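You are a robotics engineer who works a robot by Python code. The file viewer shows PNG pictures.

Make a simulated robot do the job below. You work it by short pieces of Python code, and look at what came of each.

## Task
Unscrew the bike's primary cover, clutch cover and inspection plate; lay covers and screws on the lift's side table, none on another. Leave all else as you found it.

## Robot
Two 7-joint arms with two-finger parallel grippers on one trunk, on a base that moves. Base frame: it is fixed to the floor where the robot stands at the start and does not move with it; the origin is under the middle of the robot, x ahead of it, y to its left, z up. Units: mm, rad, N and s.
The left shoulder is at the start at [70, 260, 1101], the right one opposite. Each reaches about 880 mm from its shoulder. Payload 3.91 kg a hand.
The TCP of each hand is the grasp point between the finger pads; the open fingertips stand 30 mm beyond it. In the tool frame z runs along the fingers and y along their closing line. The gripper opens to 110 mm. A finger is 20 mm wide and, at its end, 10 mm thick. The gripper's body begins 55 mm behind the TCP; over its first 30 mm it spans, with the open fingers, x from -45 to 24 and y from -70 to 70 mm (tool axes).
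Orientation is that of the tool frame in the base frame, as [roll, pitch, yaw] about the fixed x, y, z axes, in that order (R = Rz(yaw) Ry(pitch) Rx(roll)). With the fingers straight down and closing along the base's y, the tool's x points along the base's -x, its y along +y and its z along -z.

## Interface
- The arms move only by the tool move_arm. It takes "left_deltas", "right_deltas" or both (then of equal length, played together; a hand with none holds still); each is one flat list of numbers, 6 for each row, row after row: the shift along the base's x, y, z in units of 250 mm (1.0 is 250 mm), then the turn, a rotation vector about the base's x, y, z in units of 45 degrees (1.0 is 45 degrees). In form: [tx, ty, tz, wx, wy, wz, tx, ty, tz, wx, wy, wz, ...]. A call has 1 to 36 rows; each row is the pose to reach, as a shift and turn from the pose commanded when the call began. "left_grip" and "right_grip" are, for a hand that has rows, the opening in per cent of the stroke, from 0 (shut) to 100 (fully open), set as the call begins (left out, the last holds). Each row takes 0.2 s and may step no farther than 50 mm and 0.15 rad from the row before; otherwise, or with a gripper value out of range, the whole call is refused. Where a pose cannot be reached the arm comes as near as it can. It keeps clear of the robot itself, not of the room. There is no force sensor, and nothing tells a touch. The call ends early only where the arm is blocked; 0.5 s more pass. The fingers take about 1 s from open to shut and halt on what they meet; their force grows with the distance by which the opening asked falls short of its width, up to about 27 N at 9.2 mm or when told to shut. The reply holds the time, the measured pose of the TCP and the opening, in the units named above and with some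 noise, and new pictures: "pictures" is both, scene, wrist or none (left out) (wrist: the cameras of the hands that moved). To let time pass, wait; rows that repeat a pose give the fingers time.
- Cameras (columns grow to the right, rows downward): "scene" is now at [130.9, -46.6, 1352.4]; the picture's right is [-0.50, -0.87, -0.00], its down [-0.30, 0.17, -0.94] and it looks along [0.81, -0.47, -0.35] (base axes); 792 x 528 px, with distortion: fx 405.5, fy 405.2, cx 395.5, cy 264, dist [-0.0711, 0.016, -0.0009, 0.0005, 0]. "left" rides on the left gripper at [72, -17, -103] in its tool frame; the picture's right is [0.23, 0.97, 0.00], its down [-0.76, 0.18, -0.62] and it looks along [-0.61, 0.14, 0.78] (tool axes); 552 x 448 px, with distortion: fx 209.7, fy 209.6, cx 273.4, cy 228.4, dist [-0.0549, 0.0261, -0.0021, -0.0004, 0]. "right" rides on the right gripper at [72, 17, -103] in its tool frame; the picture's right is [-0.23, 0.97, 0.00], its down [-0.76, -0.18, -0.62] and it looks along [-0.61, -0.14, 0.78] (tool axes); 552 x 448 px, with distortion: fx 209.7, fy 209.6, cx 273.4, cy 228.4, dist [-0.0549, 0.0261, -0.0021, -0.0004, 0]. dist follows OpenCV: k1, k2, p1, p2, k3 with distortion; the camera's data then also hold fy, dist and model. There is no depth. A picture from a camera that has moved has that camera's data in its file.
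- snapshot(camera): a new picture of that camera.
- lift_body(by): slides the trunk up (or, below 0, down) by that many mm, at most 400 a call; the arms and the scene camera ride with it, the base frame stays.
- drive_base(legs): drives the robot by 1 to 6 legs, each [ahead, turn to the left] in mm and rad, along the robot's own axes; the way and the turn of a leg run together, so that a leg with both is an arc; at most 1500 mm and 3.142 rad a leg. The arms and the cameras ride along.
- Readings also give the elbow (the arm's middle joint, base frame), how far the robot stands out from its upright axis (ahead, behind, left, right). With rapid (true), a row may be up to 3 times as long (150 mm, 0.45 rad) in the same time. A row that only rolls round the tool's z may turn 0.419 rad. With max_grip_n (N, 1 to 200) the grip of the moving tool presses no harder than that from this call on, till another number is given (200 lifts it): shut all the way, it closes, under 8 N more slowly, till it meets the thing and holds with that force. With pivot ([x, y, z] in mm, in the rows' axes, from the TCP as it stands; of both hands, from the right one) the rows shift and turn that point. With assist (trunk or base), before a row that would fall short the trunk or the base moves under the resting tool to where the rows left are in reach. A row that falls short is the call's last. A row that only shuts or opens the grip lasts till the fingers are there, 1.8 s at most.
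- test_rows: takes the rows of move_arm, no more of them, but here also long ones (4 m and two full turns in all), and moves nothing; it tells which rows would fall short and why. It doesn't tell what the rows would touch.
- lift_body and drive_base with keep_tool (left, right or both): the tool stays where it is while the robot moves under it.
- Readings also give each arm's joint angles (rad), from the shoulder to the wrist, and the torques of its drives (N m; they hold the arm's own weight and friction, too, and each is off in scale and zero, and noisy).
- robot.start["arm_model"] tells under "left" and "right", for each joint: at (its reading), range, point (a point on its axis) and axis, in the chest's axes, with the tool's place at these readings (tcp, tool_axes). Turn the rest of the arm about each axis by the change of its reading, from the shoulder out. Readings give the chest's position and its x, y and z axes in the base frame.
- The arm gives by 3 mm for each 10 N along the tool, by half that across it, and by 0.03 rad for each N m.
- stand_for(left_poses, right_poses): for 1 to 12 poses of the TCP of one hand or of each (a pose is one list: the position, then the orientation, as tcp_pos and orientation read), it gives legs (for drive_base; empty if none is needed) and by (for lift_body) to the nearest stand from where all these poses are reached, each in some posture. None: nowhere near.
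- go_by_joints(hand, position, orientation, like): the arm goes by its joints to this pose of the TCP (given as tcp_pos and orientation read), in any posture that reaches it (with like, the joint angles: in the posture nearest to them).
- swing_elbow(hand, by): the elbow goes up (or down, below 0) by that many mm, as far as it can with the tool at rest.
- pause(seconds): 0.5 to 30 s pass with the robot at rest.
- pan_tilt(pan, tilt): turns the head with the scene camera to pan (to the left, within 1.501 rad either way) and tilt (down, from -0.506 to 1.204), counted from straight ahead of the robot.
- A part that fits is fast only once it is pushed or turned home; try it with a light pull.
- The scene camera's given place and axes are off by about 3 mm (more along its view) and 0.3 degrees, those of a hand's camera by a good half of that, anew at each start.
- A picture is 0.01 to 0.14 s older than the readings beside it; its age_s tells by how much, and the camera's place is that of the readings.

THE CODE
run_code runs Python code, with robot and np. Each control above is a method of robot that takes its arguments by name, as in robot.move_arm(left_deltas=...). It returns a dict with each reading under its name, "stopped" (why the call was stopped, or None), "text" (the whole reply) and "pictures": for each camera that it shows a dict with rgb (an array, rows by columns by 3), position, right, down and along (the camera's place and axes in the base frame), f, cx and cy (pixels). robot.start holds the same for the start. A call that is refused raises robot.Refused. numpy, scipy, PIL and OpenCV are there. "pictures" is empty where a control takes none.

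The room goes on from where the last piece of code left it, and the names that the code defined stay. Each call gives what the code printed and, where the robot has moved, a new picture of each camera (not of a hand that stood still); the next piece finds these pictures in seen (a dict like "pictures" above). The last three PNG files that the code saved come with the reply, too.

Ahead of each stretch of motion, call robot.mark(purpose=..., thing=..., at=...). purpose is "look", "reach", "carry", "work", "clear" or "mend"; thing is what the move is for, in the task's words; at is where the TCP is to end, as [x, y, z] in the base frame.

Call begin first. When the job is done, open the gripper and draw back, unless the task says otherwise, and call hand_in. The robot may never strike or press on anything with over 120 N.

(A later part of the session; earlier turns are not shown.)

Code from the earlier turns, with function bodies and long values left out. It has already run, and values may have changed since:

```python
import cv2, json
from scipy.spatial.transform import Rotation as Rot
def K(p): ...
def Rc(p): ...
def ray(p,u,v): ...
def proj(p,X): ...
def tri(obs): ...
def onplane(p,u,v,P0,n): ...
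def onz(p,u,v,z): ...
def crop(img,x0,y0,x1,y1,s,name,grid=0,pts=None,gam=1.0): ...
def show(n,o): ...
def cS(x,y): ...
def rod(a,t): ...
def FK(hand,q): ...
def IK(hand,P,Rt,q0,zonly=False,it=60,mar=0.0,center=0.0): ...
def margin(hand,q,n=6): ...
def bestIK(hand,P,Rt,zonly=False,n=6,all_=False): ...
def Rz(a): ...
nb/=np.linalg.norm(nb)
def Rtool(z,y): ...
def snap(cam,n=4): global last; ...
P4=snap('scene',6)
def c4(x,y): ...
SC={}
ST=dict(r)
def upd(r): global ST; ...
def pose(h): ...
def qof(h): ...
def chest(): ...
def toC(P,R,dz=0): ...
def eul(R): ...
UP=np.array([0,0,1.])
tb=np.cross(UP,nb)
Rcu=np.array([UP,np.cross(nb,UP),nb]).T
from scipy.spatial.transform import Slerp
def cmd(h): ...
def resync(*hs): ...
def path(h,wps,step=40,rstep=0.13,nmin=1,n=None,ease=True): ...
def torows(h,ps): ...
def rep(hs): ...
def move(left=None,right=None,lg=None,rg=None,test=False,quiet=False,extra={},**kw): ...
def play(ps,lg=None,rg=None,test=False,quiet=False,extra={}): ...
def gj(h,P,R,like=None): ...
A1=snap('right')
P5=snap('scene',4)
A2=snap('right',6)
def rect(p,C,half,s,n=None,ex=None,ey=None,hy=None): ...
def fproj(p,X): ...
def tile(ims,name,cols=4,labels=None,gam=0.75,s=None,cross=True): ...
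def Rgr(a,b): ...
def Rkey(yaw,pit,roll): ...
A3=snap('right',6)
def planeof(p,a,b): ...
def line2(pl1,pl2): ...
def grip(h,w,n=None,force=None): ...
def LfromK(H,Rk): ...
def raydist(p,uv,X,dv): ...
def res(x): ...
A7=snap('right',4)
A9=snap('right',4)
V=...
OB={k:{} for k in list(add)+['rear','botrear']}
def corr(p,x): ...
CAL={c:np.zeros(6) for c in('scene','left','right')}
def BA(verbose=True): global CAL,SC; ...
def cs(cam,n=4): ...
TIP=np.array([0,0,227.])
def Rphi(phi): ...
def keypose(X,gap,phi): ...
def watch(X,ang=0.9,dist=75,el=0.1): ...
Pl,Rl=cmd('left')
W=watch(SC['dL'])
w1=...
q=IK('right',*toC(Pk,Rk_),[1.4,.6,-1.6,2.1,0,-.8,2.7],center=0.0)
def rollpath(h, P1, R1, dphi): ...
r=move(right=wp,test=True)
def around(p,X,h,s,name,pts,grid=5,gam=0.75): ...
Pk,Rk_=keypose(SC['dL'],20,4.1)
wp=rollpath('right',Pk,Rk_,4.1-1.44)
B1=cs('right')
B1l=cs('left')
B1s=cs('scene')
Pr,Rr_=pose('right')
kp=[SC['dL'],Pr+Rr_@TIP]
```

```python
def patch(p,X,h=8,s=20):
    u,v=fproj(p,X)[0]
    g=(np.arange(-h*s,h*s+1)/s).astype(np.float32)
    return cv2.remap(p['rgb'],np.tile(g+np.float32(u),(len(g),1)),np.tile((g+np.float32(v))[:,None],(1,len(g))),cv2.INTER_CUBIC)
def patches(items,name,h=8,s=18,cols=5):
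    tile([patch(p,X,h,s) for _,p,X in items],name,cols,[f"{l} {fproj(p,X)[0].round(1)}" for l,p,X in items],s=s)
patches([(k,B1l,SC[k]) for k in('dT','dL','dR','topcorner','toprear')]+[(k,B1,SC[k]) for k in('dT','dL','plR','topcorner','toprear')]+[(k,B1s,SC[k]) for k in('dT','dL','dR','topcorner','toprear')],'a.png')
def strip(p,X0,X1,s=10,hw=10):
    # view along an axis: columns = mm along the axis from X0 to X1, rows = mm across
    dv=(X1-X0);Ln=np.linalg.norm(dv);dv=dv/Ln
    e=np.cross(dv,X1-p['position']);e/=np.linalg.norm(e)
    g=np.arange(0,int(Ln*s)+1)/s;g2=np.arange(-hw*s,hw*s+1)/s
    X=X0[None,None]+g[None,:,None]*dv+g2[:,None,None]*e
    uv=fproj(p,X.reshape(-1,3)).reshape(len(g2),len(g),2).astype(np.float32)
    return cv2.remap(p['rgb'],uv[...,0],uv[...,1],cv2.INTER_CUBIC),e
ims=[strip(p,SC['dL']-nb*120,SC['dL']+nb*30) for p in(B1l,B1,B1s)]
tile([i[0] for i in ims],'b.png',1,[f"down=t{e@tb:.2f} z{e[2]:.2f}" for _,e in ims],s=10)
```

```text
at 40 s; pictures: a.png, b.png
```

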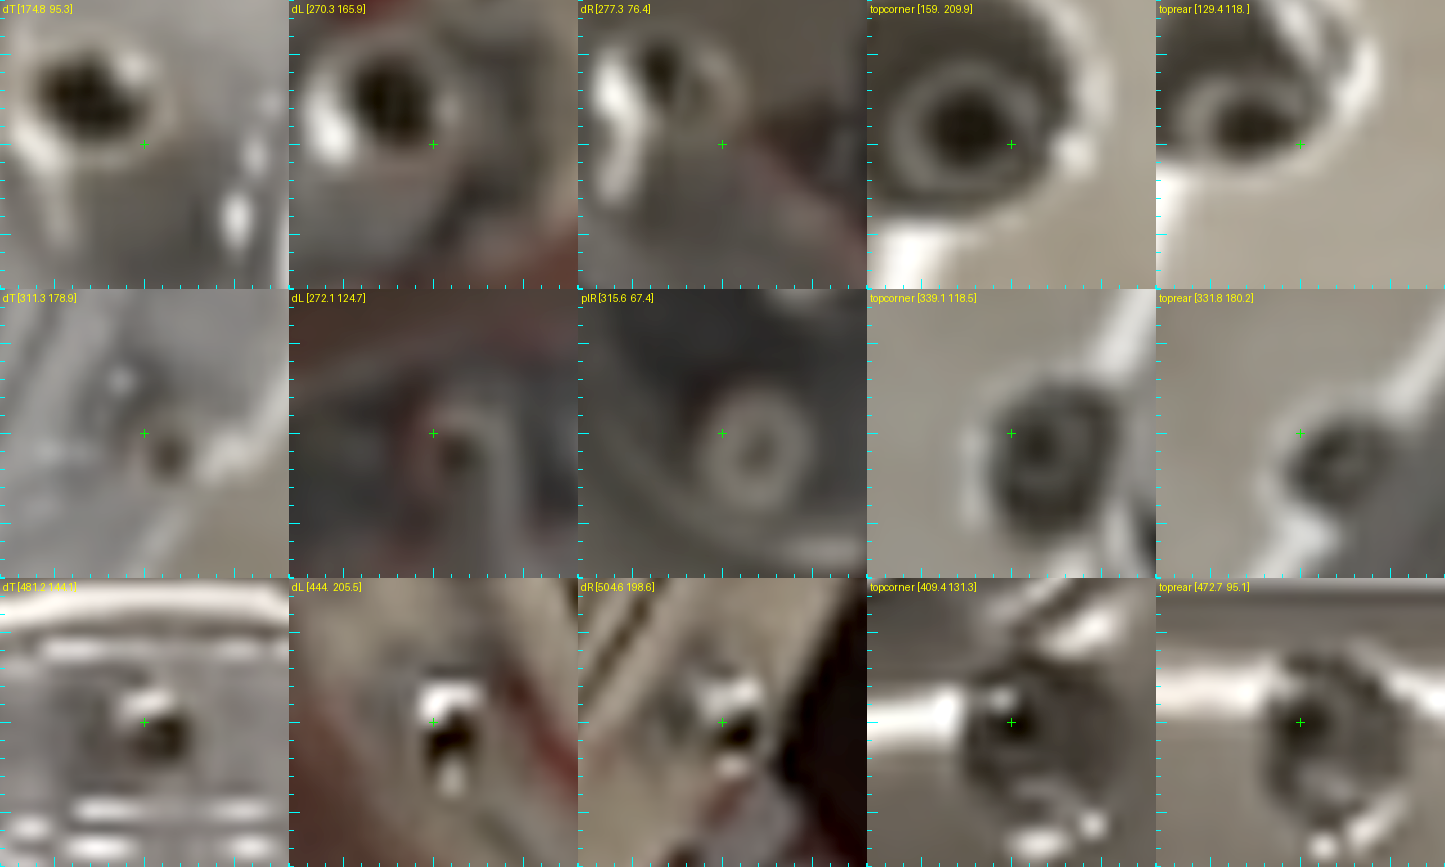

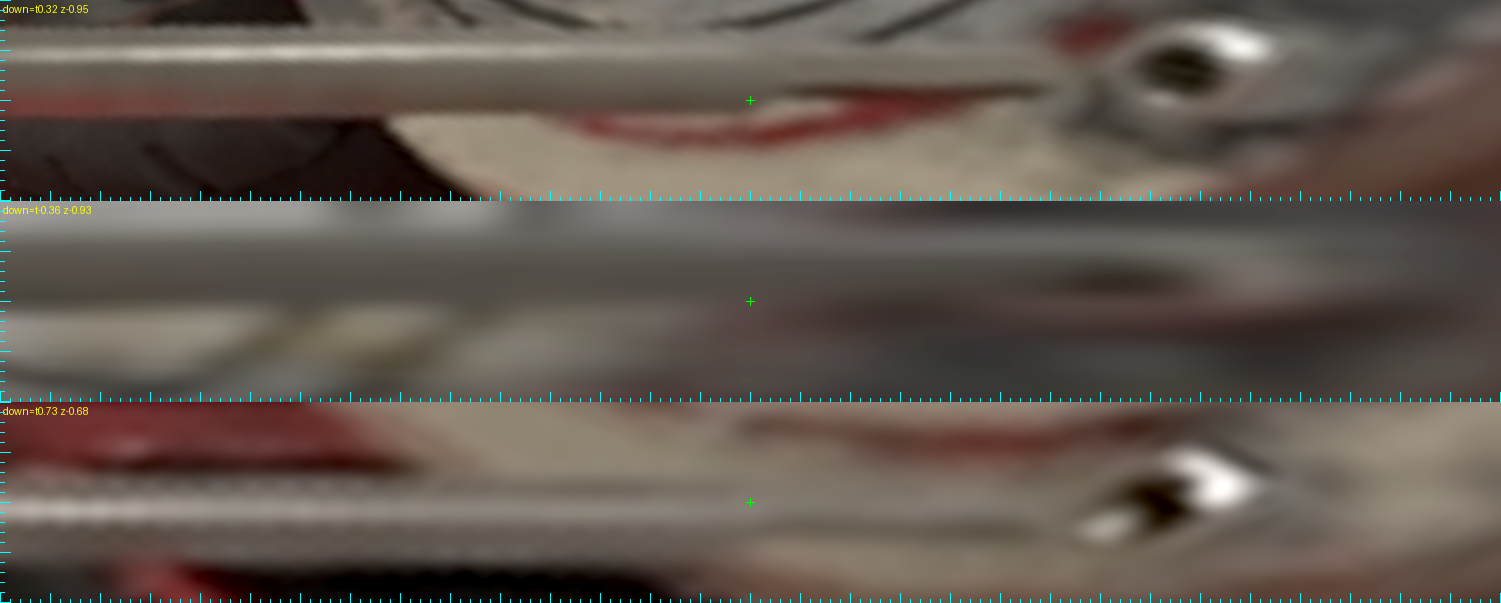

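```python
def uncorr(p,x):
    q=dict(p);R2=Rc(p);R=R2@Rot.from_rotvec(x[3:6]).as_matrix().T
    q['position']=np.array(p['position'])-R@x[:3];q['right'],q['down'],q['along']=R.T;return q
for p,c in((B1,'right'),(B1l,'left'),(B1s,'scene')): p['raw']=uncorr(p,CAL[c]);p['cam']=c
def cs(cam,n=4):
    r=snap(cam,n);p=corr(r,CAL[cam]);p['raw']=r;p['cam']=cam;return p
def addobs(name,p,offs):
    V[name]=(p['cam'],p['raw'])
    for k,o in offs.items(): OB.setdefault(k,{})[name]=tuple(fproj(p,SC[k])[0]+o)
addobs('B1l',B1l,dict(dT=(-3.2,-2.6),dL=(-2.4,-2.4),dR=(-2.8,-3.6),topcorner=(-2.5,-.7),toprear=(-2.9,-.9)))
addobs('B1',B1,dict(dT=(1.3,1.2),dL=(1.2,1.2),plR=(1.9,1.1),topcorner=(1.55,.8),toprear=(2.3,1.6)))
BA()
def shift(h,v,n=2,**kw):
    P,R=cmd(h);return move(**{h:[(P+np.array(v),R)]},nmin=n,**kw)
def look(X,cams=('left','right','scene'),name='b.png',back=70,fwd=25,s=14):
    global LK
    LK={c:cs(c,3) for c in cams}
    ims=[strip(LK[c],X-nb*back,X+nb*fwd,s=s) for c in cams]
    tile([i[0] for i in ims],name,1,[f"{c} down=t{e@tb:.2f} z{e[2]:.2f}" for c,(_,e) in zip(cams,ims)],s=s,cross=False)
    LK['e']=[(e@tb,e[2]) for _,e in ims]
robot.mark(purpose="work",thing="clutch cover screw (lower left): key into its socket",at=(cmd('right')[0]+nb*20).tolist())
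shift('right',nb*13-tb*2-UP*0.8)
look(SC['dL'])
```

```text
{'scene': array([-0.505,  0.94 ,  3.111, -0.005,  0.003,  0.002]), 'left': array([ 2.2  , -0.048,  3.075,  0.001,  0.001,  0.005]), 'right': array([ 0.282,  0.189, -3.448, -0.003,  0.   , -0.003])} rms 0.6931984140162105
topmid [ 870.1 -372.1 1076.7] n 829.9 t -454.8
plL [ 860.8 -352.8 1011.8] n 822.5 t -434.6
plR [ 872.4 -469.7 1011.8] n 822.7 t -552.2
plT [ 866.5 -411.4 1030.8] n 822.5 t -493.5
plB [ 866.5 -411.6  993.2] n 822.4 t -493.7
botmid [ 884.1 -500.5  926.9] n 831.3 t -584.0
botfront [ 867.5 -351.   936.9] n 829.3 t -433.5
front [ 855.6 -218.9 1001. ] n 830.3 t -300.9
topcorner [ 884.  -517.3 1088.2] n 829.6 t -600.6
toprear [ 894.8 -626.5 1140.8] n 829.8 t -710.4
dT [ 832.1 -624.4 1075.6] n 767.5 t -702.2
dL [ 826.9 -566.8  975.5] n 768.0 t -644.4
dR [ 838.1 -682.3  975. ] n 767.9 t -760.4
rear [ 908.5 -692.1 1054.9] n 837.1 t -777.0
{'A1': [0.078, 0.018, -0.324, 0.001, 0.0, -0.0], 'A2': [0.103, -0.306, 0.086, 0.001, 0.001, 0.0], 'A3': [-0.068, 0.281, 0.23, -0.003, 0.0, -0.001], 'A7': [0.029, 0.207, -0.294, -0.002, 0.0, 0.001], 'B1': [-0.118, -0.185, 0.169, 0.001, -0.002, -0.001], 'B1l': [0.146, 0.059, 0.085, -0.0, 0.0, 0.001], 'L': [0.015, -0.063, 0.02, 0.0, 0.0, 0.001], 'P1': [-0.041, 0.034, -0.152, -0.0, -0.001, 0.0], 'P2': [0.065, -0.026, -0.138, 0.0, 0.002, -0.0], 'P4': [-0.034, 0.05, 0.179, -0.001, -0.001, -0.001], 'P5': [-0.042, -0.081, 0.119, 0.001, -0.0, -0.0], 'S': [0.038, 0.049, 0.022, -0.001, 0.001, 0.001]}
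right t 41.9 pos [ 594.9 -591.8  974.4] err [ 0.4 -0.5  0.6] rot err [ 0.001  0.    -0.   ] w 15.9 q [ 1.12  0.53 -1.3   2.24  0.36 -1.11  1.84]
at 42 s; pictures: scene, right, b.png
```

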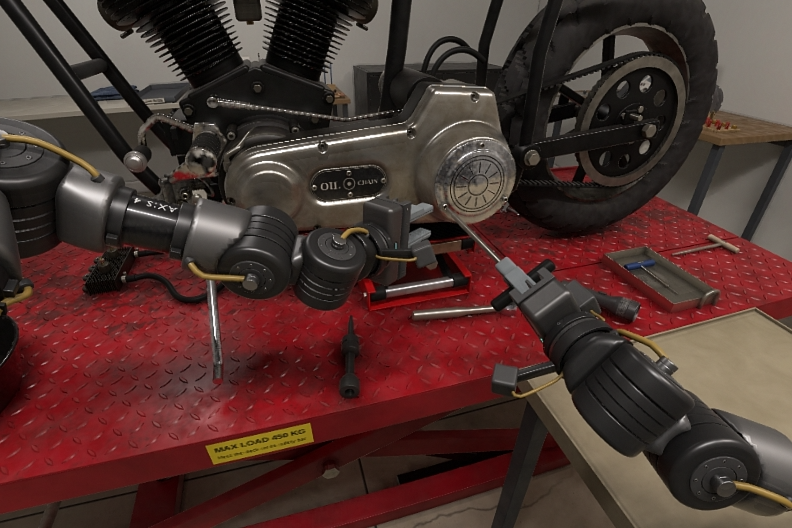

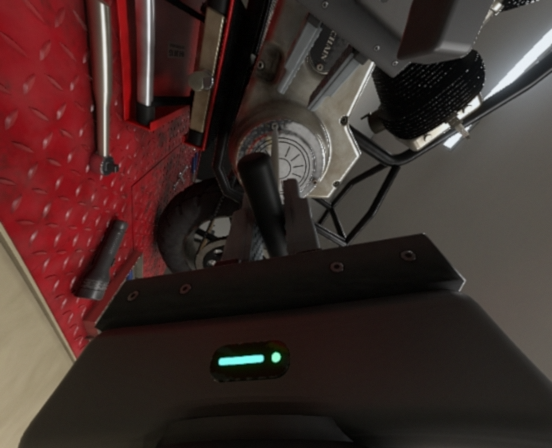

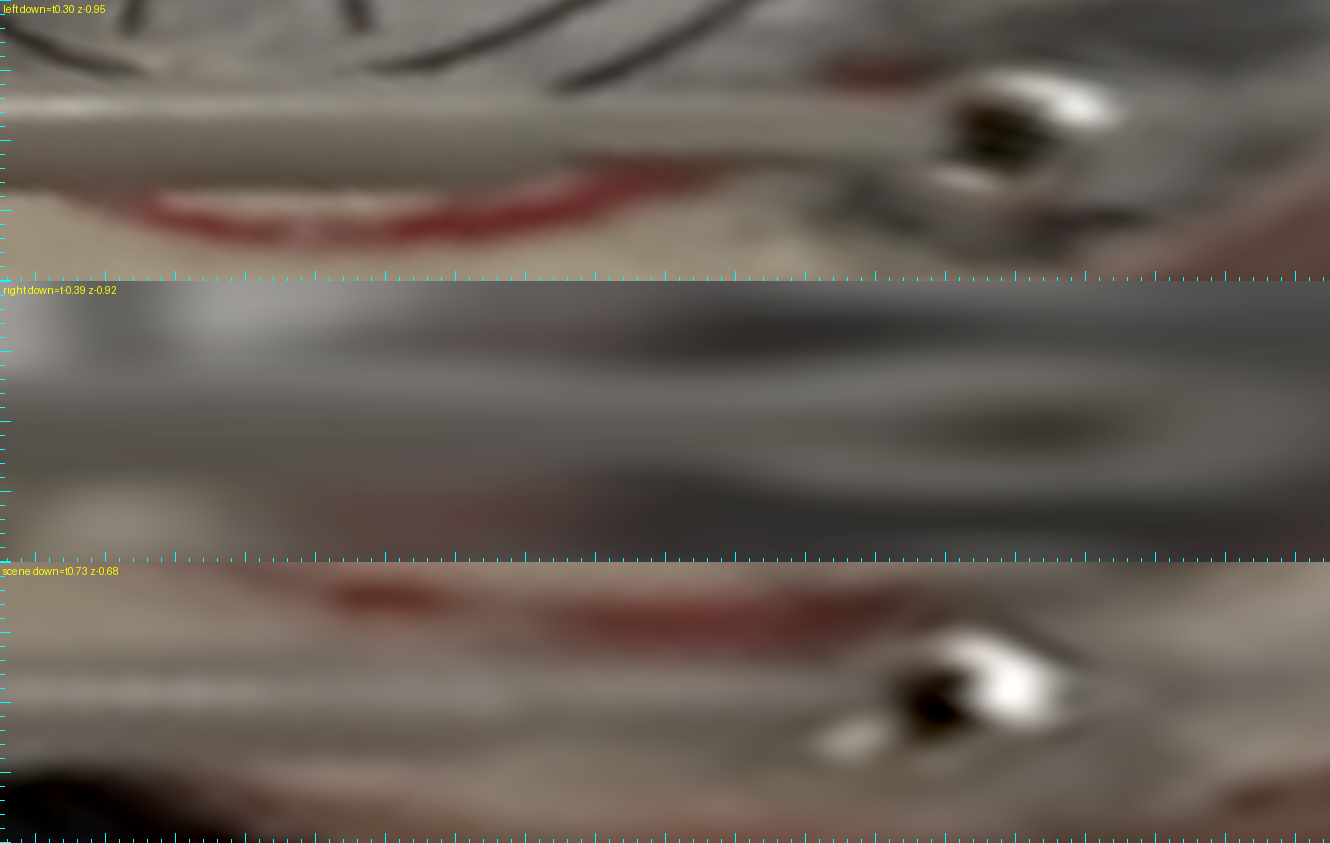

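```python
print(ST['right_joint torques'])
shift('right',nb*11-UP*0.4,n=3)
print(ST['right_joint torques'])
look(SC['dL'])
def tipn(): 
    P,R=pose('right');X=P+R@TIP;return X
print((tipn()-SC['dL'])@np.array([nb,tb,UP]).T)
```

```text
[21.08, 2.34, 8.31, 3.69, 1.8, 1.03, 0.04]
right t 42.7 pos [ 603.  -591.   974.1] err [-2.5 -0.8  0.7] rot err [-0.001 -0.001 -0.002] w 15.9 q [ 1.13  0.52 -1.3   2.21  0.34 -1.1   1.87]
[21.13, 0.6, 8.59, 1.8, 1.99, 1.3, 0.02]
[ 1.821 -2.671 -1.271]
at 43 s; pictures: scene, right, b.png
```

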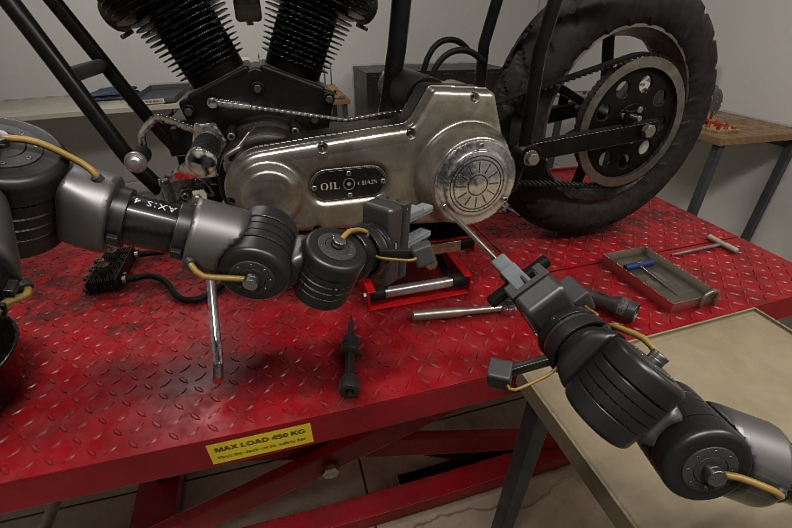

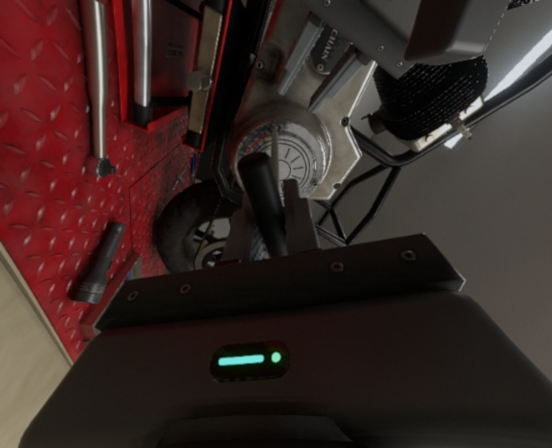

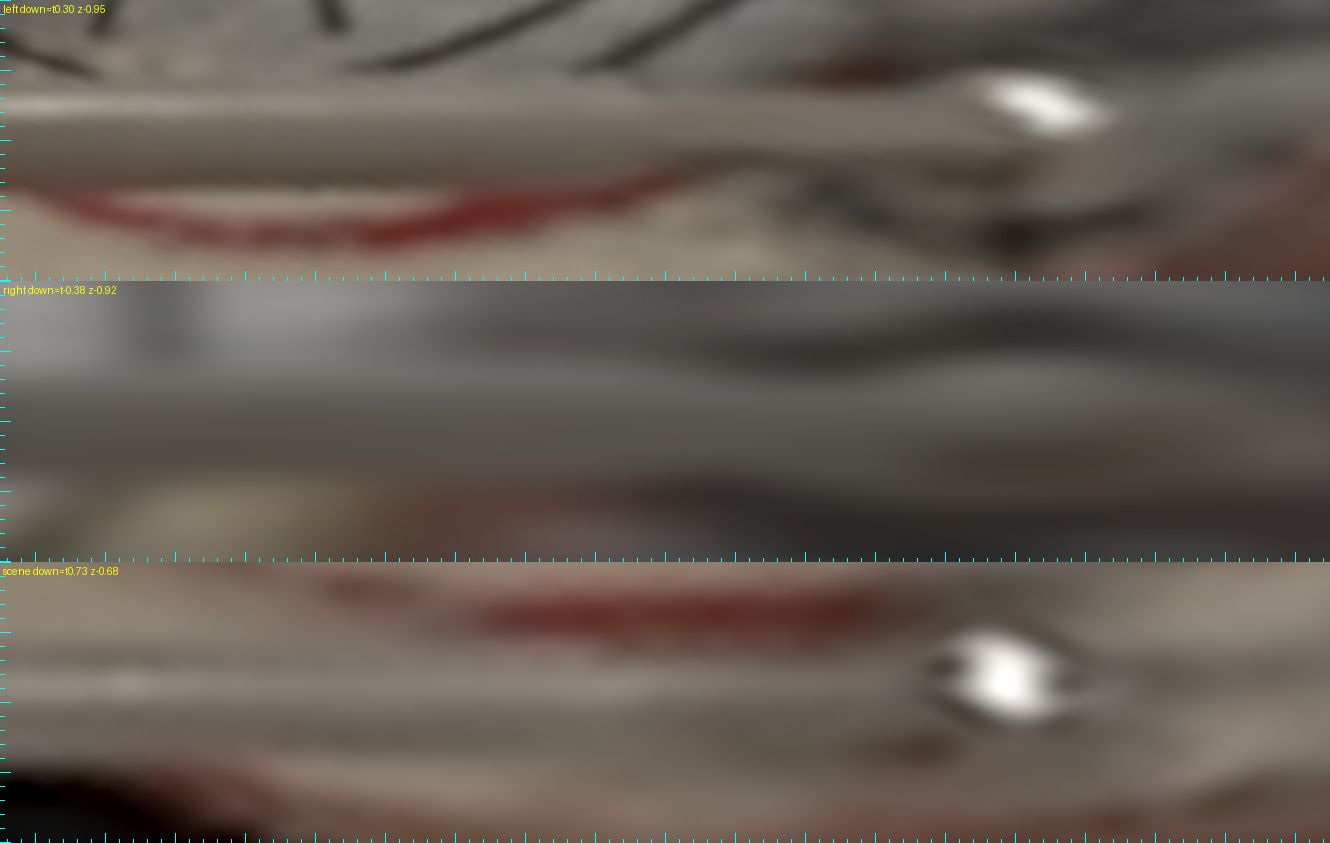

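```python
P,R=pose('right');print('tip in tool',R.T@(SC['dL']-P))
print(fproj(LK['right'],[P+R@TIP,SC['dL']]))
TIP=np.array([0,0,227.]);TIP[:2]=(R.T@(SC['dL']+UP*0.3-P))[:2]*0.8
print(TIP)
def spin(dphi,adv=0,per=0.14,h='right',quiet=False,lead=None,**kw):
    P,R=cmd(h);X=P+R@TIP;n=int(np.ceil(abs(dphi)/per));ps=[]
    for u in np.arange(1,n+1)/n:
        R2=R@Rz(dphi*u);ps.append((X+nb*adv*u-R2@TIP,R2))
    return play({h:ps},quiet=quiet,**kw)
def state(k):
    print('tip rel',((tipn()-SC[k])@np.array([nb,tb,UP]).T).round(1),'tq',ST['right_joint torques'],'w',ST['right_gripper_width'])
robot.mark(purpose="work",thing="clutch cover screw (lower left): unscrew",at=cmd('right')[0].tolist())
spin(-0.6,1);state('dL')
spin(-0.6,1);state('dL')
look(SC['dL'])
```

```text
tip in tool [  1.451   2.575 225.176]
[[273.107 128.824]
 [274.573 127.699]]
[  1.022   2.257 227.   ]
right t 44.1 pos [ 602.2 -589.   975.3] err [-4.3  1.5  0.5] rot err [0.005 0.004 0.   ] w 15.9 q [ 1.22  0.55 -1.4   2.21  0.36 -1.11  1.35]
tip rel [ 1.2  2.3 -1.2] tq [21.13, 0.16, 8.58, 0.76, 2.27, 1.12, 0.02] w 15.9
right t 45.6 pos [ 602.5 -588.3  977.3] err [-4.9  1.5  1.1] rot err [0.001 0.005 0.003] w 15.9 q [ 1.3   0.56 -1.49  2.21  0.38 -1.12  0.82]
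tip rel [ 1.6  3.1 -0.8] tq [21.66, -0.16, 8.9, -0.7, 2.22, 0.89, 0.0] w 15.9
at 46 s; pictures: scene, right, b.png
```

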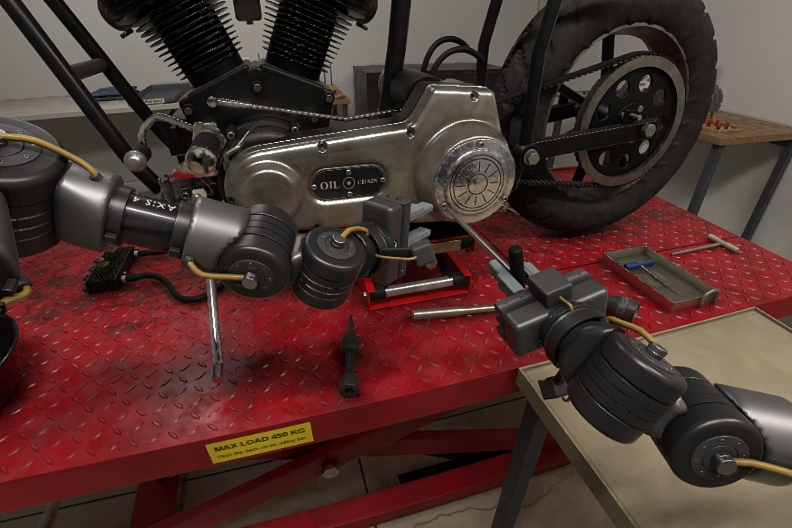

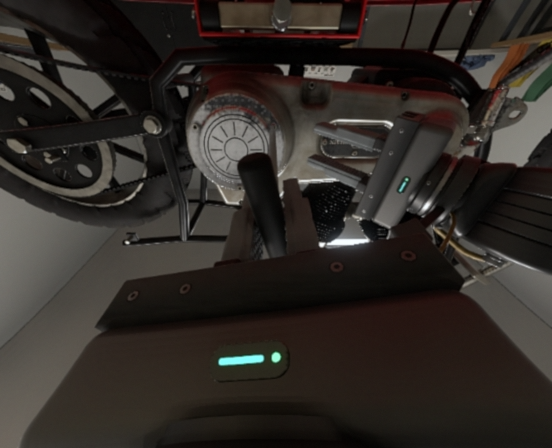

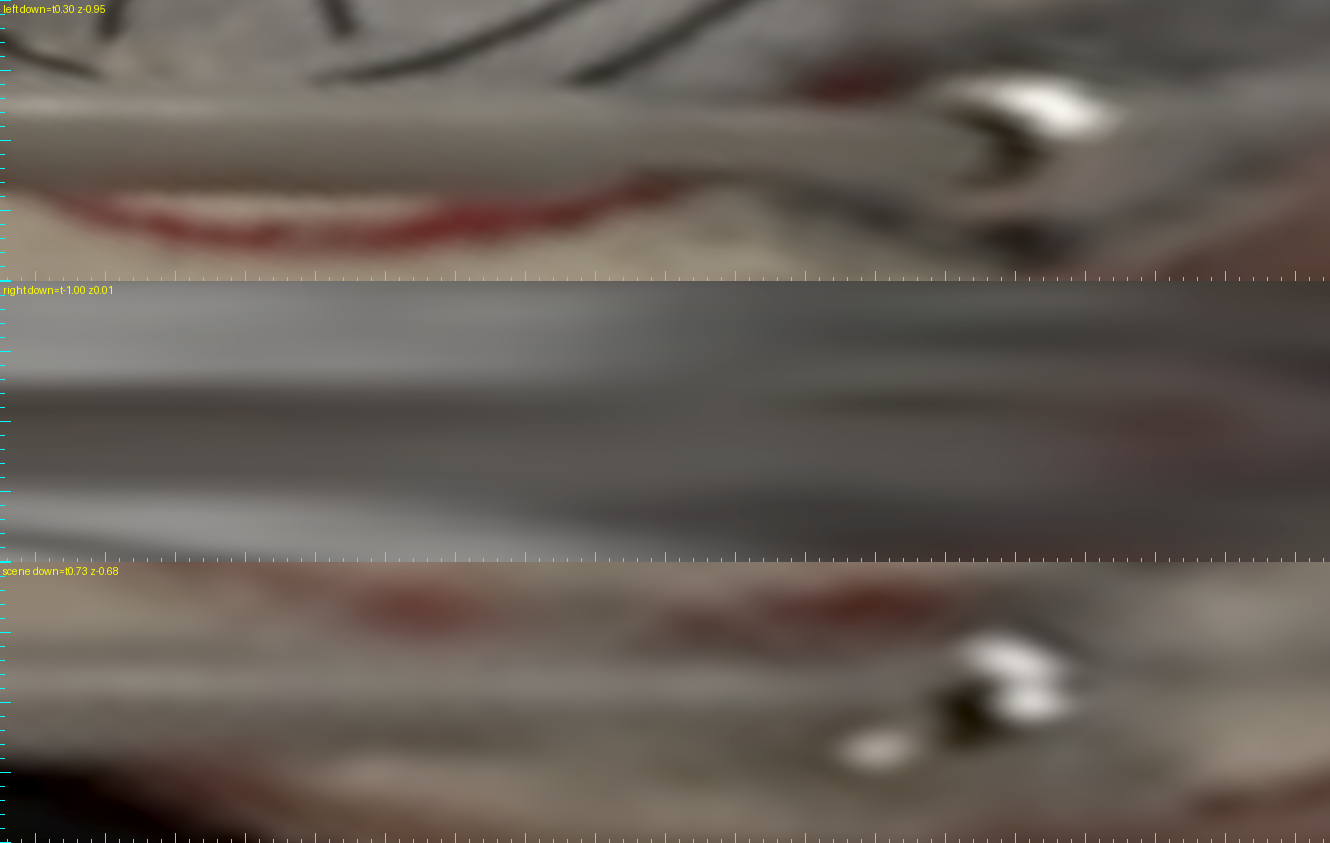

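```python
def big(p,x0,y0,x1,y1,s): return cv2.resize(p['rgb'][y0:y1,x0:x1],None,fx=s,fy=s,interpolation=cv2.INTER_CUBIC)
tile([big(a,232,110,312,260,5) for a in (A9,B1,LK['right'])],'a.png',cross=False,gam=0.55)
Lx=cs('left',10)
tile([big(a,252,128,292,178,14) for a in (B1l,Lx)],'b.png',cross=False,gam=0.9)
print(ST['text'])
```

```text
time: 45.6
left_tcp_pos: [749.6, -498.3, 984.3]
left_orientation: [-1.671, 0.005, -2.376]
left_gripper_width: 30.4
left_joint angles: [1.957, 0.538, -2.164, 1.925, 0.094, -0.859, -2.738]
left_joint torques: [20.52, -1.49, 5.91, -1.49, 1.58, -0.42, 0.0]
left_elbow: [606.9, -76.2, 1131.7]
right_tcp_pos: [602.5, -588.3, 977.3]
right_orientation: [-1.59, 1.331, -1.489]
right_gripper_width: 15.9
right_joint angles: [1.302, 0.557, -1.492, 2.211, 0.379, -1.115, 0.82]
right_joint torques: [21.66, -0.16, 8.9, -0.7, 2.22, 0.89, 0.0]
right_elbow: [281.2, -880.9, 932.0]
right joints allow a turn about the tool's z of: [2.793, -4.014]
trunk travel left (down, up): [-531.0, 409.0]
robot x, y, heading: [83.5, -327.9, -0.389]
stands out: [714.0, 284.0, 509.0, 500.0]
chest position: [80.6, -330.9, 1019.8]
chest axes: [[0.9254, -0.3789, 0.001], [0.3789, 0.9254, 0.0007], [-0.0012, -0.0002, 1.0]]
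head pan, tilt: [0.202, 0.55]
at 46 s; pictures: a.png, b.png
```

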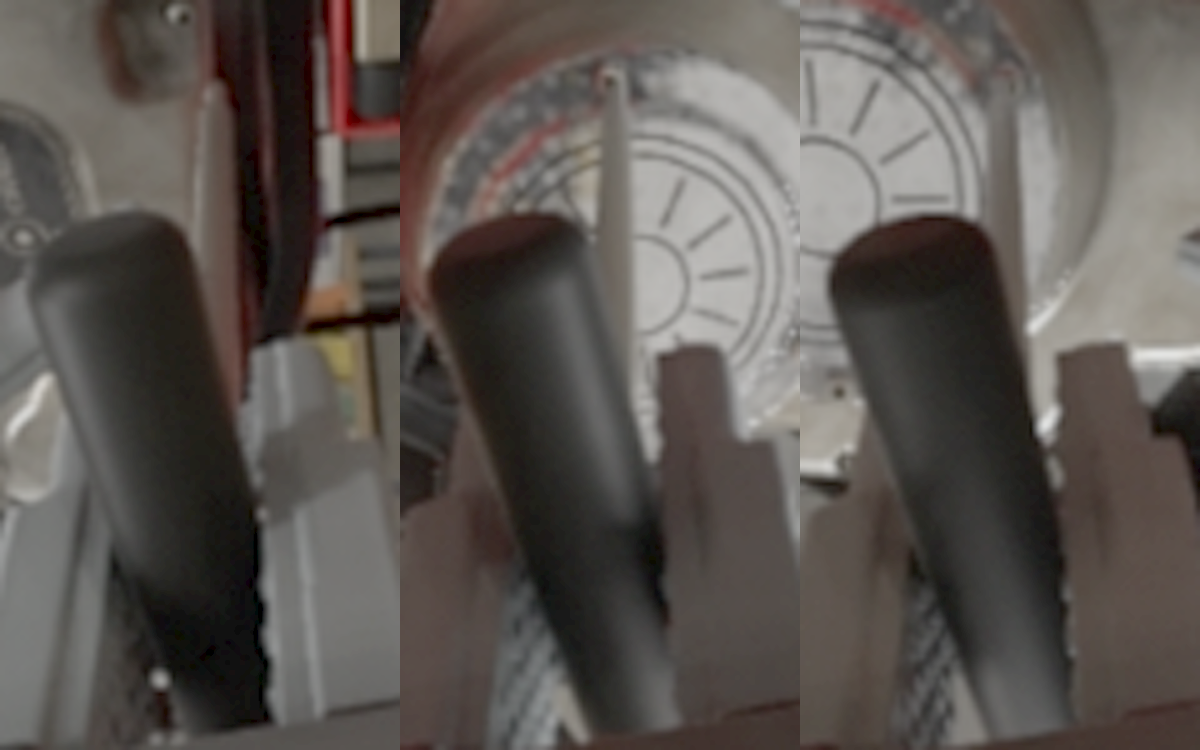

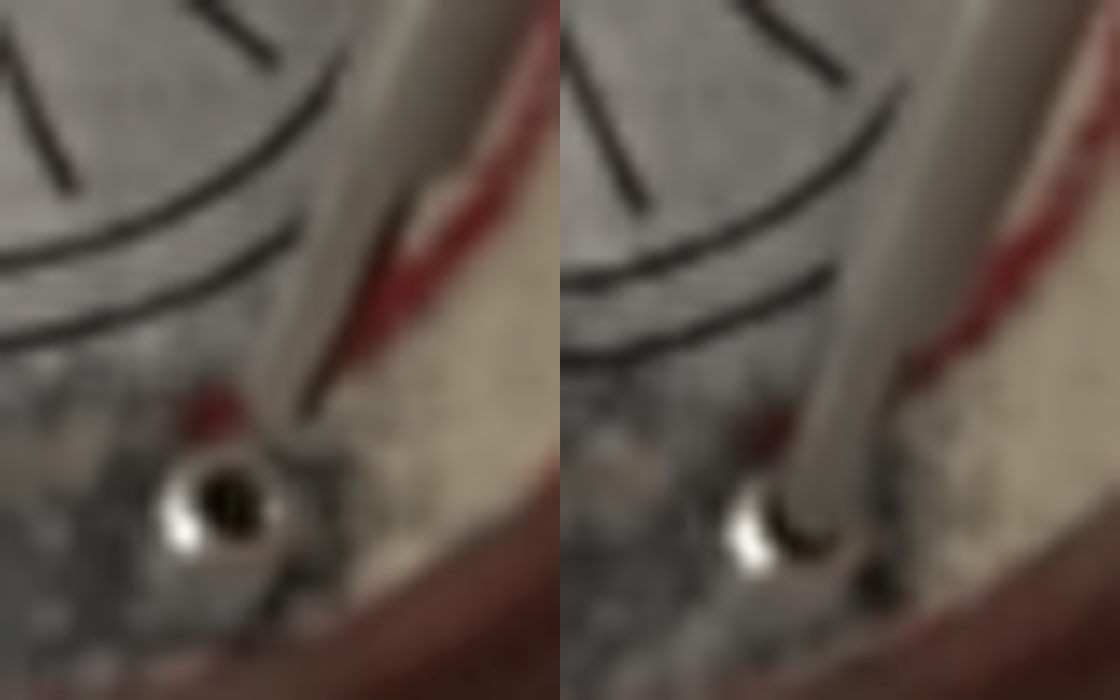

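```python
from scipy.ndimage import gaussian_filter, map_coordinates
Cd=(SC['dT']+SC['dL']+SC['dR'])/3
B2=LK['right'];B2l=Lx
views={'A1':corr(A1,CAL['right']),'A2':corr(A2,CAL['right']),'A3':corr(A3,CAL['right']),'A7':corr(A7,CAL['right']),'B1':corr(B1['raw'],CAL['right']),'B2':B2,'B1l':corr(B1l['raw'],CAL['left']),'B2l':B2l,'P5':corr(P5,CAL['scene']),'P4':corr(P4,CAL['scene'])}
tile([rect(p,Cd-nb*5,60,2.6) for p in views.values()],'a.png',5,list(views))
```

```text
at 46 s; pictures: a.png
```

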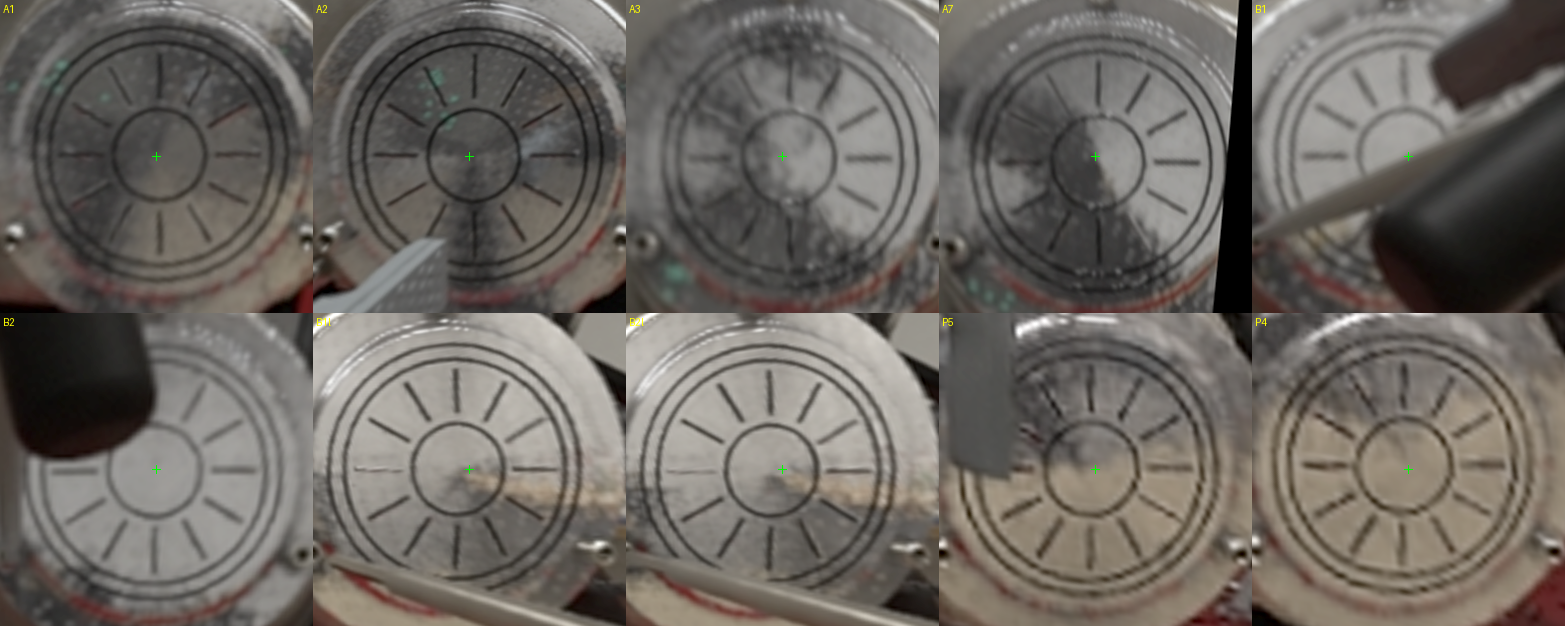

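```python
from scipy.optimize import minimize
ex_=np.cross(nb,UP);ey_=np.cross(nb,ex_)
def ridge(im,s):
    g=np.log(im.astype(float).mean(2)+15);r=gaussian_filter(g,1.6*s)-gaussian_filter(g,0.4*s);return np.clip(r,-0.1,0.15)
def patpts(r1=17.5,r2=42.6,r3=48.2):
    a=np.linspace(0,2*np.pi,120,endpoint=False);P=[np.c_[r*np.cos(a),r*np.sin(a)] for r in(r1,r2,r3)]
    for k in range(12):
        rr=np.linspace(24,37,20);P.append(np.c_[rr*np.cos(k*np.pi/6),rr*np.sin(k*np.pi/6)])
    return np.vstack(P)
def patfit(p,C,sel=None,pts=None,x0=None,scale=False):
    s=4;rd=ridge(rect(p,C,60,s),s);Q=patpts() if pts is None else pts
    if sel is not None: Q=Q[sel(Q)]
    def f(x):
        q=Q*(1+(x[2]/50 if scale else 0))+x[:2];return -map_coordinates(rd,[(q[:,1]+60)*s,(q[:,0]+60)*s],order=1).mean()
    if x0 is None:
        g=np.arange(-5,5.1,.5);x0=min(((f(np.array([a,b,0])),a,b) for a in g for b in g))[1:]
    x0=np.r_[x0,0.] if scale else np.array(x0)
    r=minimize(f,x0,method='Nelder-Mead',options=dict(initial_simplex=np.vstack([x0,x0+np.eye(len(x0))*.3]),xatol=.01))
    return r.x,-r.fun
Cp=Cd-nb*1
rd=ridge(rect(views['A2'],Cp,60,4),4);x,_=patfit(views['A2'],Cp);a=np.linspace(0,6.28,200)
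rr=np.arange(15,52,.1);pr=[map_coordinates(rd,[(r*np.sin(a)+x[1]+60)*4,(r*np.cos(a)+x[0]+60)*4],order=1).mean() for r in rr]
print([round(rr[i],1) for i in range(1,len(rr)-1) if pr[i]>pr[i-1] and pr[i]>pr[i+1] and pr[i]>0.04])
for k,p in views.items(): print(k,*patfit(p,Cp,scale=True))
```

```text
[np.float64(18.0), np.float64(43.7), np.float64(49.6)]
A1 [0.345 0.476 1.063] 0.14170533144793368
A2 [0.107 0.53  1.319] 0.14458065366026485
A3 [ 1.432 -0.014  1.045] 0.11031522010270232
A7 [0.032 1.242 1.382] 0.12396769277214963
B1 [-0.022 -0.64   1.552] 0.060756262350681094
B2 [-0.363 -0.5    1.264] 0.11043512495658443
B1l [-1.614 -0.001  1.055] 0.13735960554082338
B2l [-1.466  0.641  1.124] 0.13605574724238328
P5 [0.07  1.143 1.207] 0.12971130516928364
P4 [0.088 0.319 1.244] 0.1374819777818489
at 46 s; pictures: none, as the robot has not moved
```

```python
PQ=patpts(18,43.7,49.6)
def addpat(name,p,raw,cam,quad=True):
    V[name]=(cam,raw);x,sc=patfit(p,Cp,pts=PQ)
    if sc<0.05: return
    cen={'c0':(0,0)} if not quad else {'c1':(30,0),'c2':(-30,0),'c3':(0,30),'c4':(0,-30)}
    for k,c in cen.items():
        c=np.array(c,float);y,s2=patfit(p,Cp,sel=lambda Q:np.linalg.norm(Q-c,axis=1)<27,pts=PQ,x0=x)
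        if s2>0.07: OB.setdefault(k,{})[name]=tuple(fproj(p,Cp+(c[0]+y[0])*ex_+(c[1]+y[1])*ey_)[0])
raws={'A1':A1,'A2':A2,'A3':A3,'A7':A7,'B1':B1['raw'],'B2':B2['raw'],'B1l':B1l['raw'],'B2l':B2l['raw'],'P5':P5,'P4':P4}
for k,p in views.items(): addpat(k,p,raws[k],'scene' if k[0]=='P' else 'left' if k[-1]=='l' else 'right')
BA()
p=corr(B2['raw'],CAL['right']);P,R=pose('right')
print('axis px',fproj(p,[P+R@np.array([0,0,225.5]),P+R@np.array([0,0,100])]))
patches([(k,p,SC[k]) for k in('dL','dR','botmid','botfront','plB','plR','rear','front','plT','plL')],'a.png')
crop(p,170,60,480,200,5,'b.png',10,gam=0.6)
```

```text
{'scene': array([-0.569,  0.37 ,  2.941, -0.005,  0.004,  0.002]), 'left': array([ 1.925, -0.227,  1.967,  0.001,  0.001,  0.005]), 'right': array([-0.29 ,  0.242, -4.13 , -0.003,  0.001, -0.002])} rms 0.6749622337821788
topmid [ 869.8 -372.3 1077.2] n 829.5 t -454.9
plL [ 860.5 -353.  1012.3] n 822.2 t -434.8
plR [ 872.  -469.9 1012.2] n 822.3 t -552.3
plT [ 866.2 -411.6 1031.3] n 822.2 t -493.7
plB [ 866.1 -411.8  993.7] n 822.1 t -493.8
botmid [ 883.6 -500.7  927.4] n 830.9 t -584.1
botfront [ 867.2 -351.3  937.4] n 829.0 t -433.8
front [ 855.5 -219.2 1001.4] n 830.2 t -301.2
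topcorner [ 883.6 -517.4 1088.6] n 829.2 t -600.7
toprear [ 894.1 -626.5 1141.2] n 829.1 t -710.3
dT [ 831.4 -624.6 1076. ] n 766.9 t -702.3
dL [ 826.4 -567.   975.9] n 767.5 t -644.5
dR [ 837.  -682.2  975.6] n 766.9 t -760.2
rear [ 907.9 -692.  1055.2] n 836.5 t -776.8
c1 [ 834.6 -654.3 1008.7] n 767.1 t -732.2
c2 [ 828.8 -594.6 1008.5] n 767.2 t -672.2
c3 [ 831.5 -624.4  978.8] n 767.0 t -702.1
c4 [ 831.5 -624.4 1038.7] n 767.0 t -702.2
{'A1': [0.051, 0.063, -0.35, 0.001, 0.0, -0.0], 'A2': [0.041, -0.274, 0.169, 0.001, 0.001, 0.0], 'A3': [0.074, 0.291, 0.182, -0.003, 0.001, -0.001], 'A7': [-0.194, 0.209, -0.387, -0.002, -0.0, -0.001], 'B1': [-0.045, -0.126, 0.259, 0.001, -0.001, -0.0], 'B1l': [0.198, 0.052, 0.084, -0.0, 0.0, 0.001], 'B2': [0.045, -0.137, -0.033, 0.001, 0.0, 0.0], 'B2l': [-0.068, 0.003, -0.037, 0.0, -0.0, -0.0], 'L': [0.019, -0.075, 0.026, 0.001, 0.0, 0.001], 'P1': [-0.041, 0.038, -0.172, -0.0, -0.001, 0.0], 'P2': [0.072, -0.023, -0.14, 0.0, 0.002, -0.0], 'P4': [-0.032, 0.04, 0.176, -0.0, -0.001, -0.001], 'P5': [-0.054, -0.089, 0.151, 0.001, -0.0, -0.0], 'S': [0.039, 0.044, 0.014, -0.001, 0.001, 0.001]}
axis px [[273.944 126.898]
 [274.057 157.129]]
at 46 s; pictures: a.png, b.png
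```

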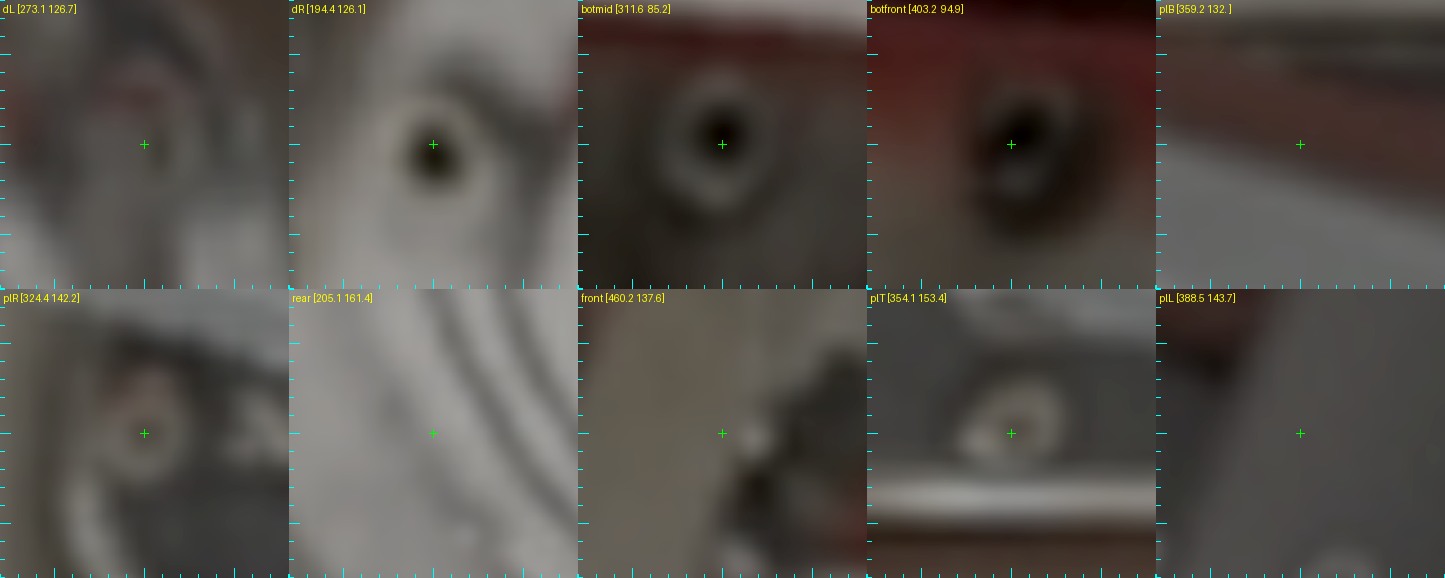

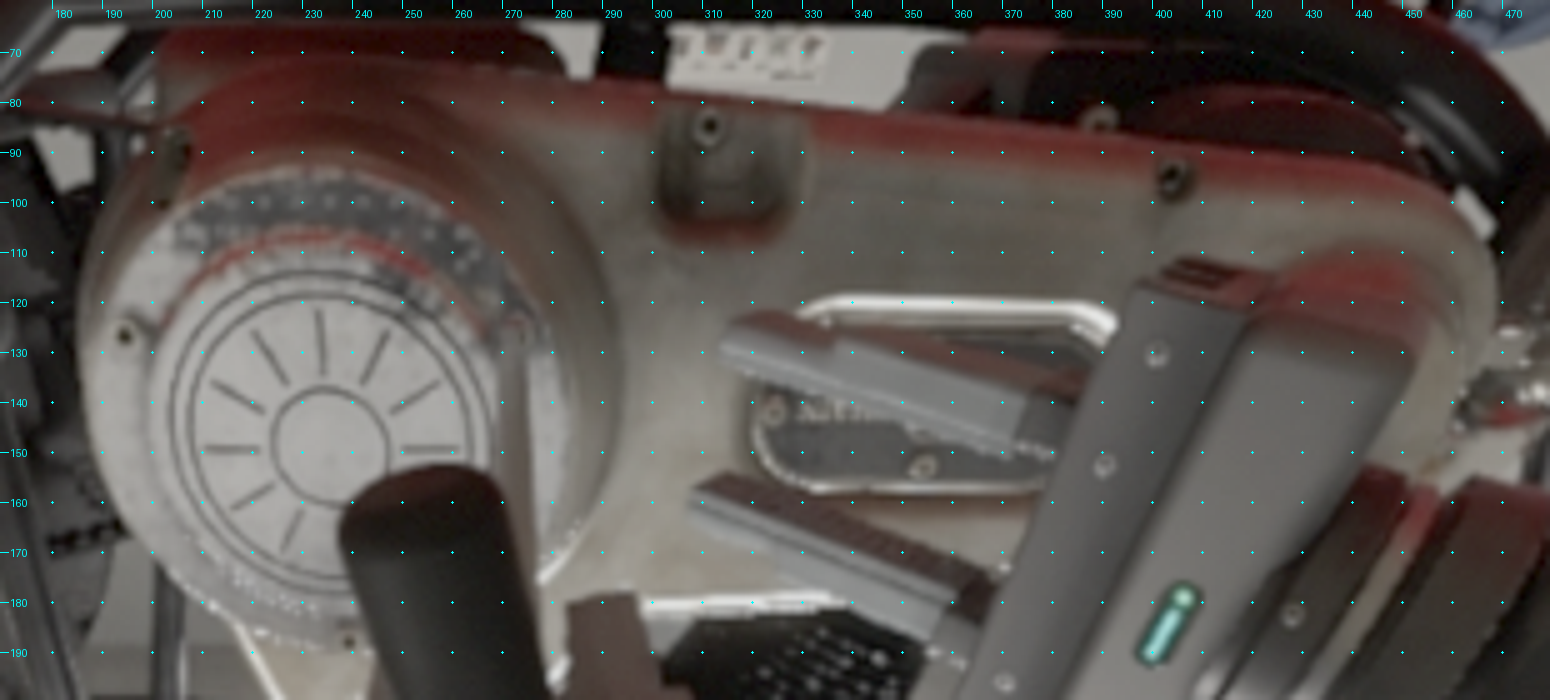

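```python
addobs('B2',corr(B2['raw'],CAL['right'])|{'cam':'right','raw':B2['raw']},dict(dR=(0,.7),botmid=(0,-.4),botfront=(.6,-.5),plR=(0,0),plT=(.3,-.2)))
BA(False)
TIP=np.array([0,-3,225.5])
robot.mark(purpose="mend",thing="key tip missed the socket: line it up again",at=(cmd('right')[0]-nb*10).tolist())
shift('right',-nb*11+tb*0.5,n=2);state('dL')
look(SC['dL'])
```

```text
right t 46.4 pos [ 597.5 -590.7  976.4] err [ 1.1 -0.3  0.2] rot err [0.001 0.005 0.003] w 15.9 q [ 1.28  0.56 -1.49  2.24  0.42 -1.13  0.77]
tip rel [-4.5 -3.6  0.1] tq [20.87, 0.83, 8.78, 2.68, 2.14, 0.98, -0.03] w 15.9
at 46 s; pictures: scene, right, b.png
```

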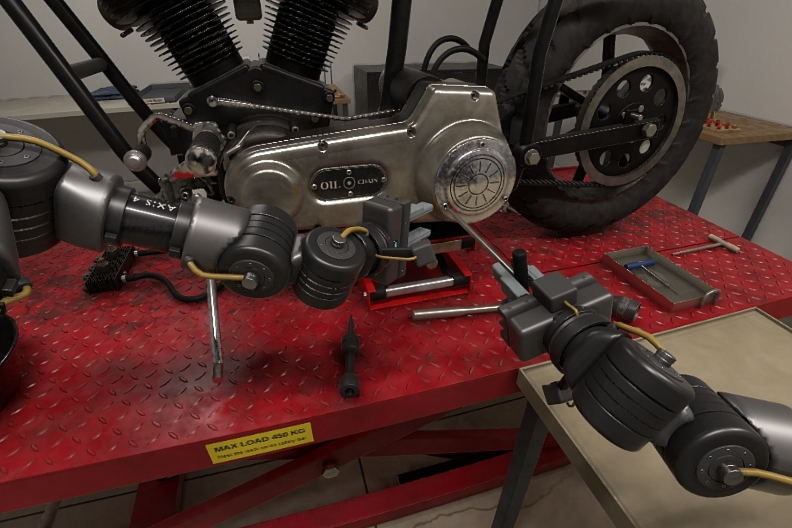

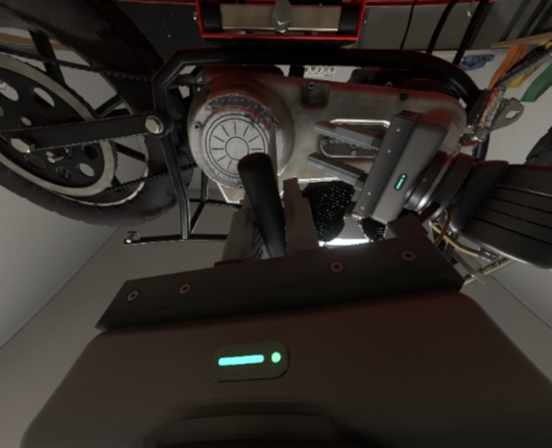

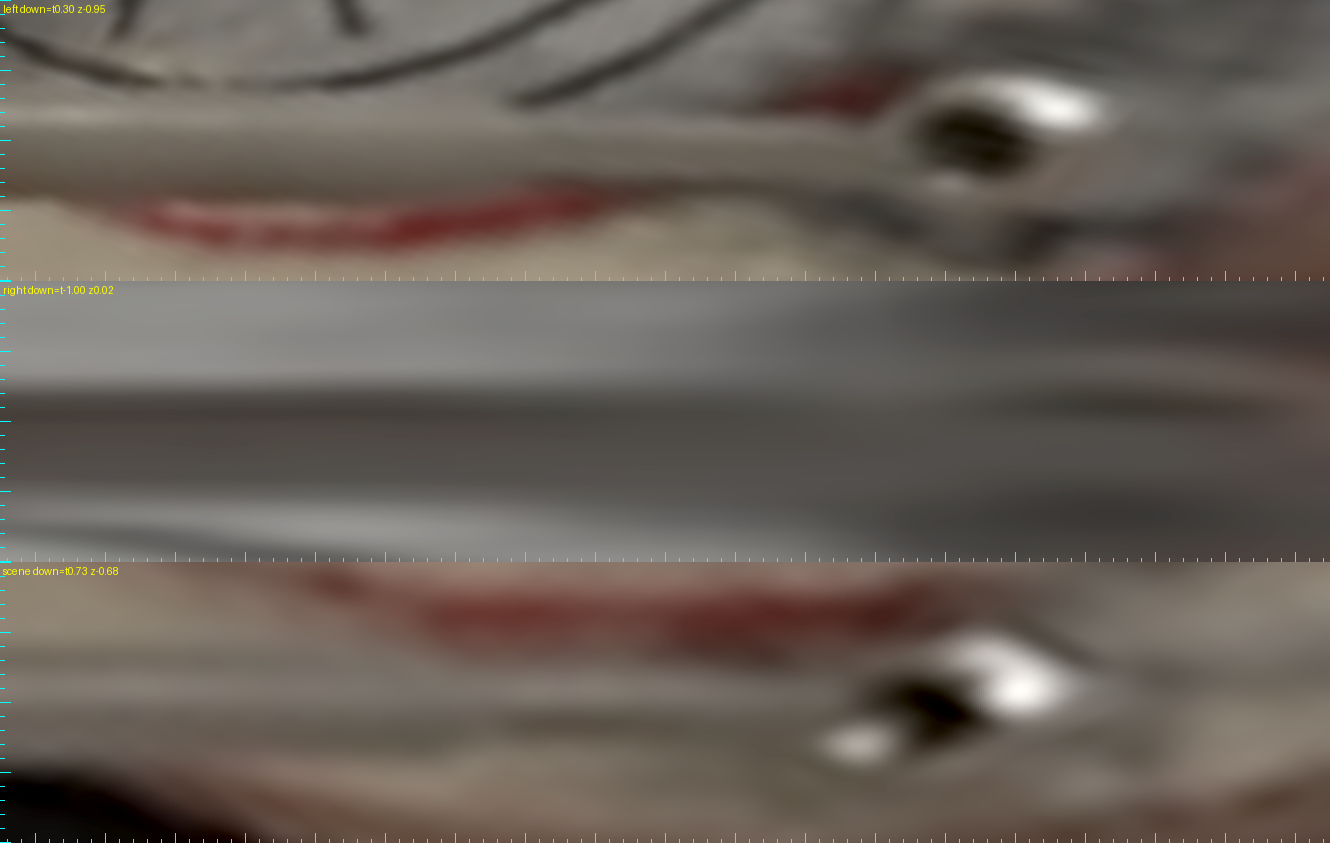

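```python
TIP=np.array([1.5,-1.6,225.5])
P,R=cmd('right');P1_=P+tb*1.8+UP*1.4
play({'right':[(P1_+nb*1,R),(P1_+nb*2,R),(P1_+nb*4.5,R),(P1_+nb*6.5,R)]});state('dL')
look(SC['dL'])
```

```text
right t 47.7 pos [ 602.5 -587.8  978.7] err [-0.2  0.2  1.1] rot err [0.    0.004 0.001] w 15.9 q [ 1.29  0.55 -1.48  2.22  0.39 -1.12  0.8 ]
tip rel [ 0.7 -0.6  0.8] tq [21.57, 1.87, 8.53, 2.96, 1.95, 0.83, 0.06] w 15.9
at 48 s; pictures: scene, right, b.png
```

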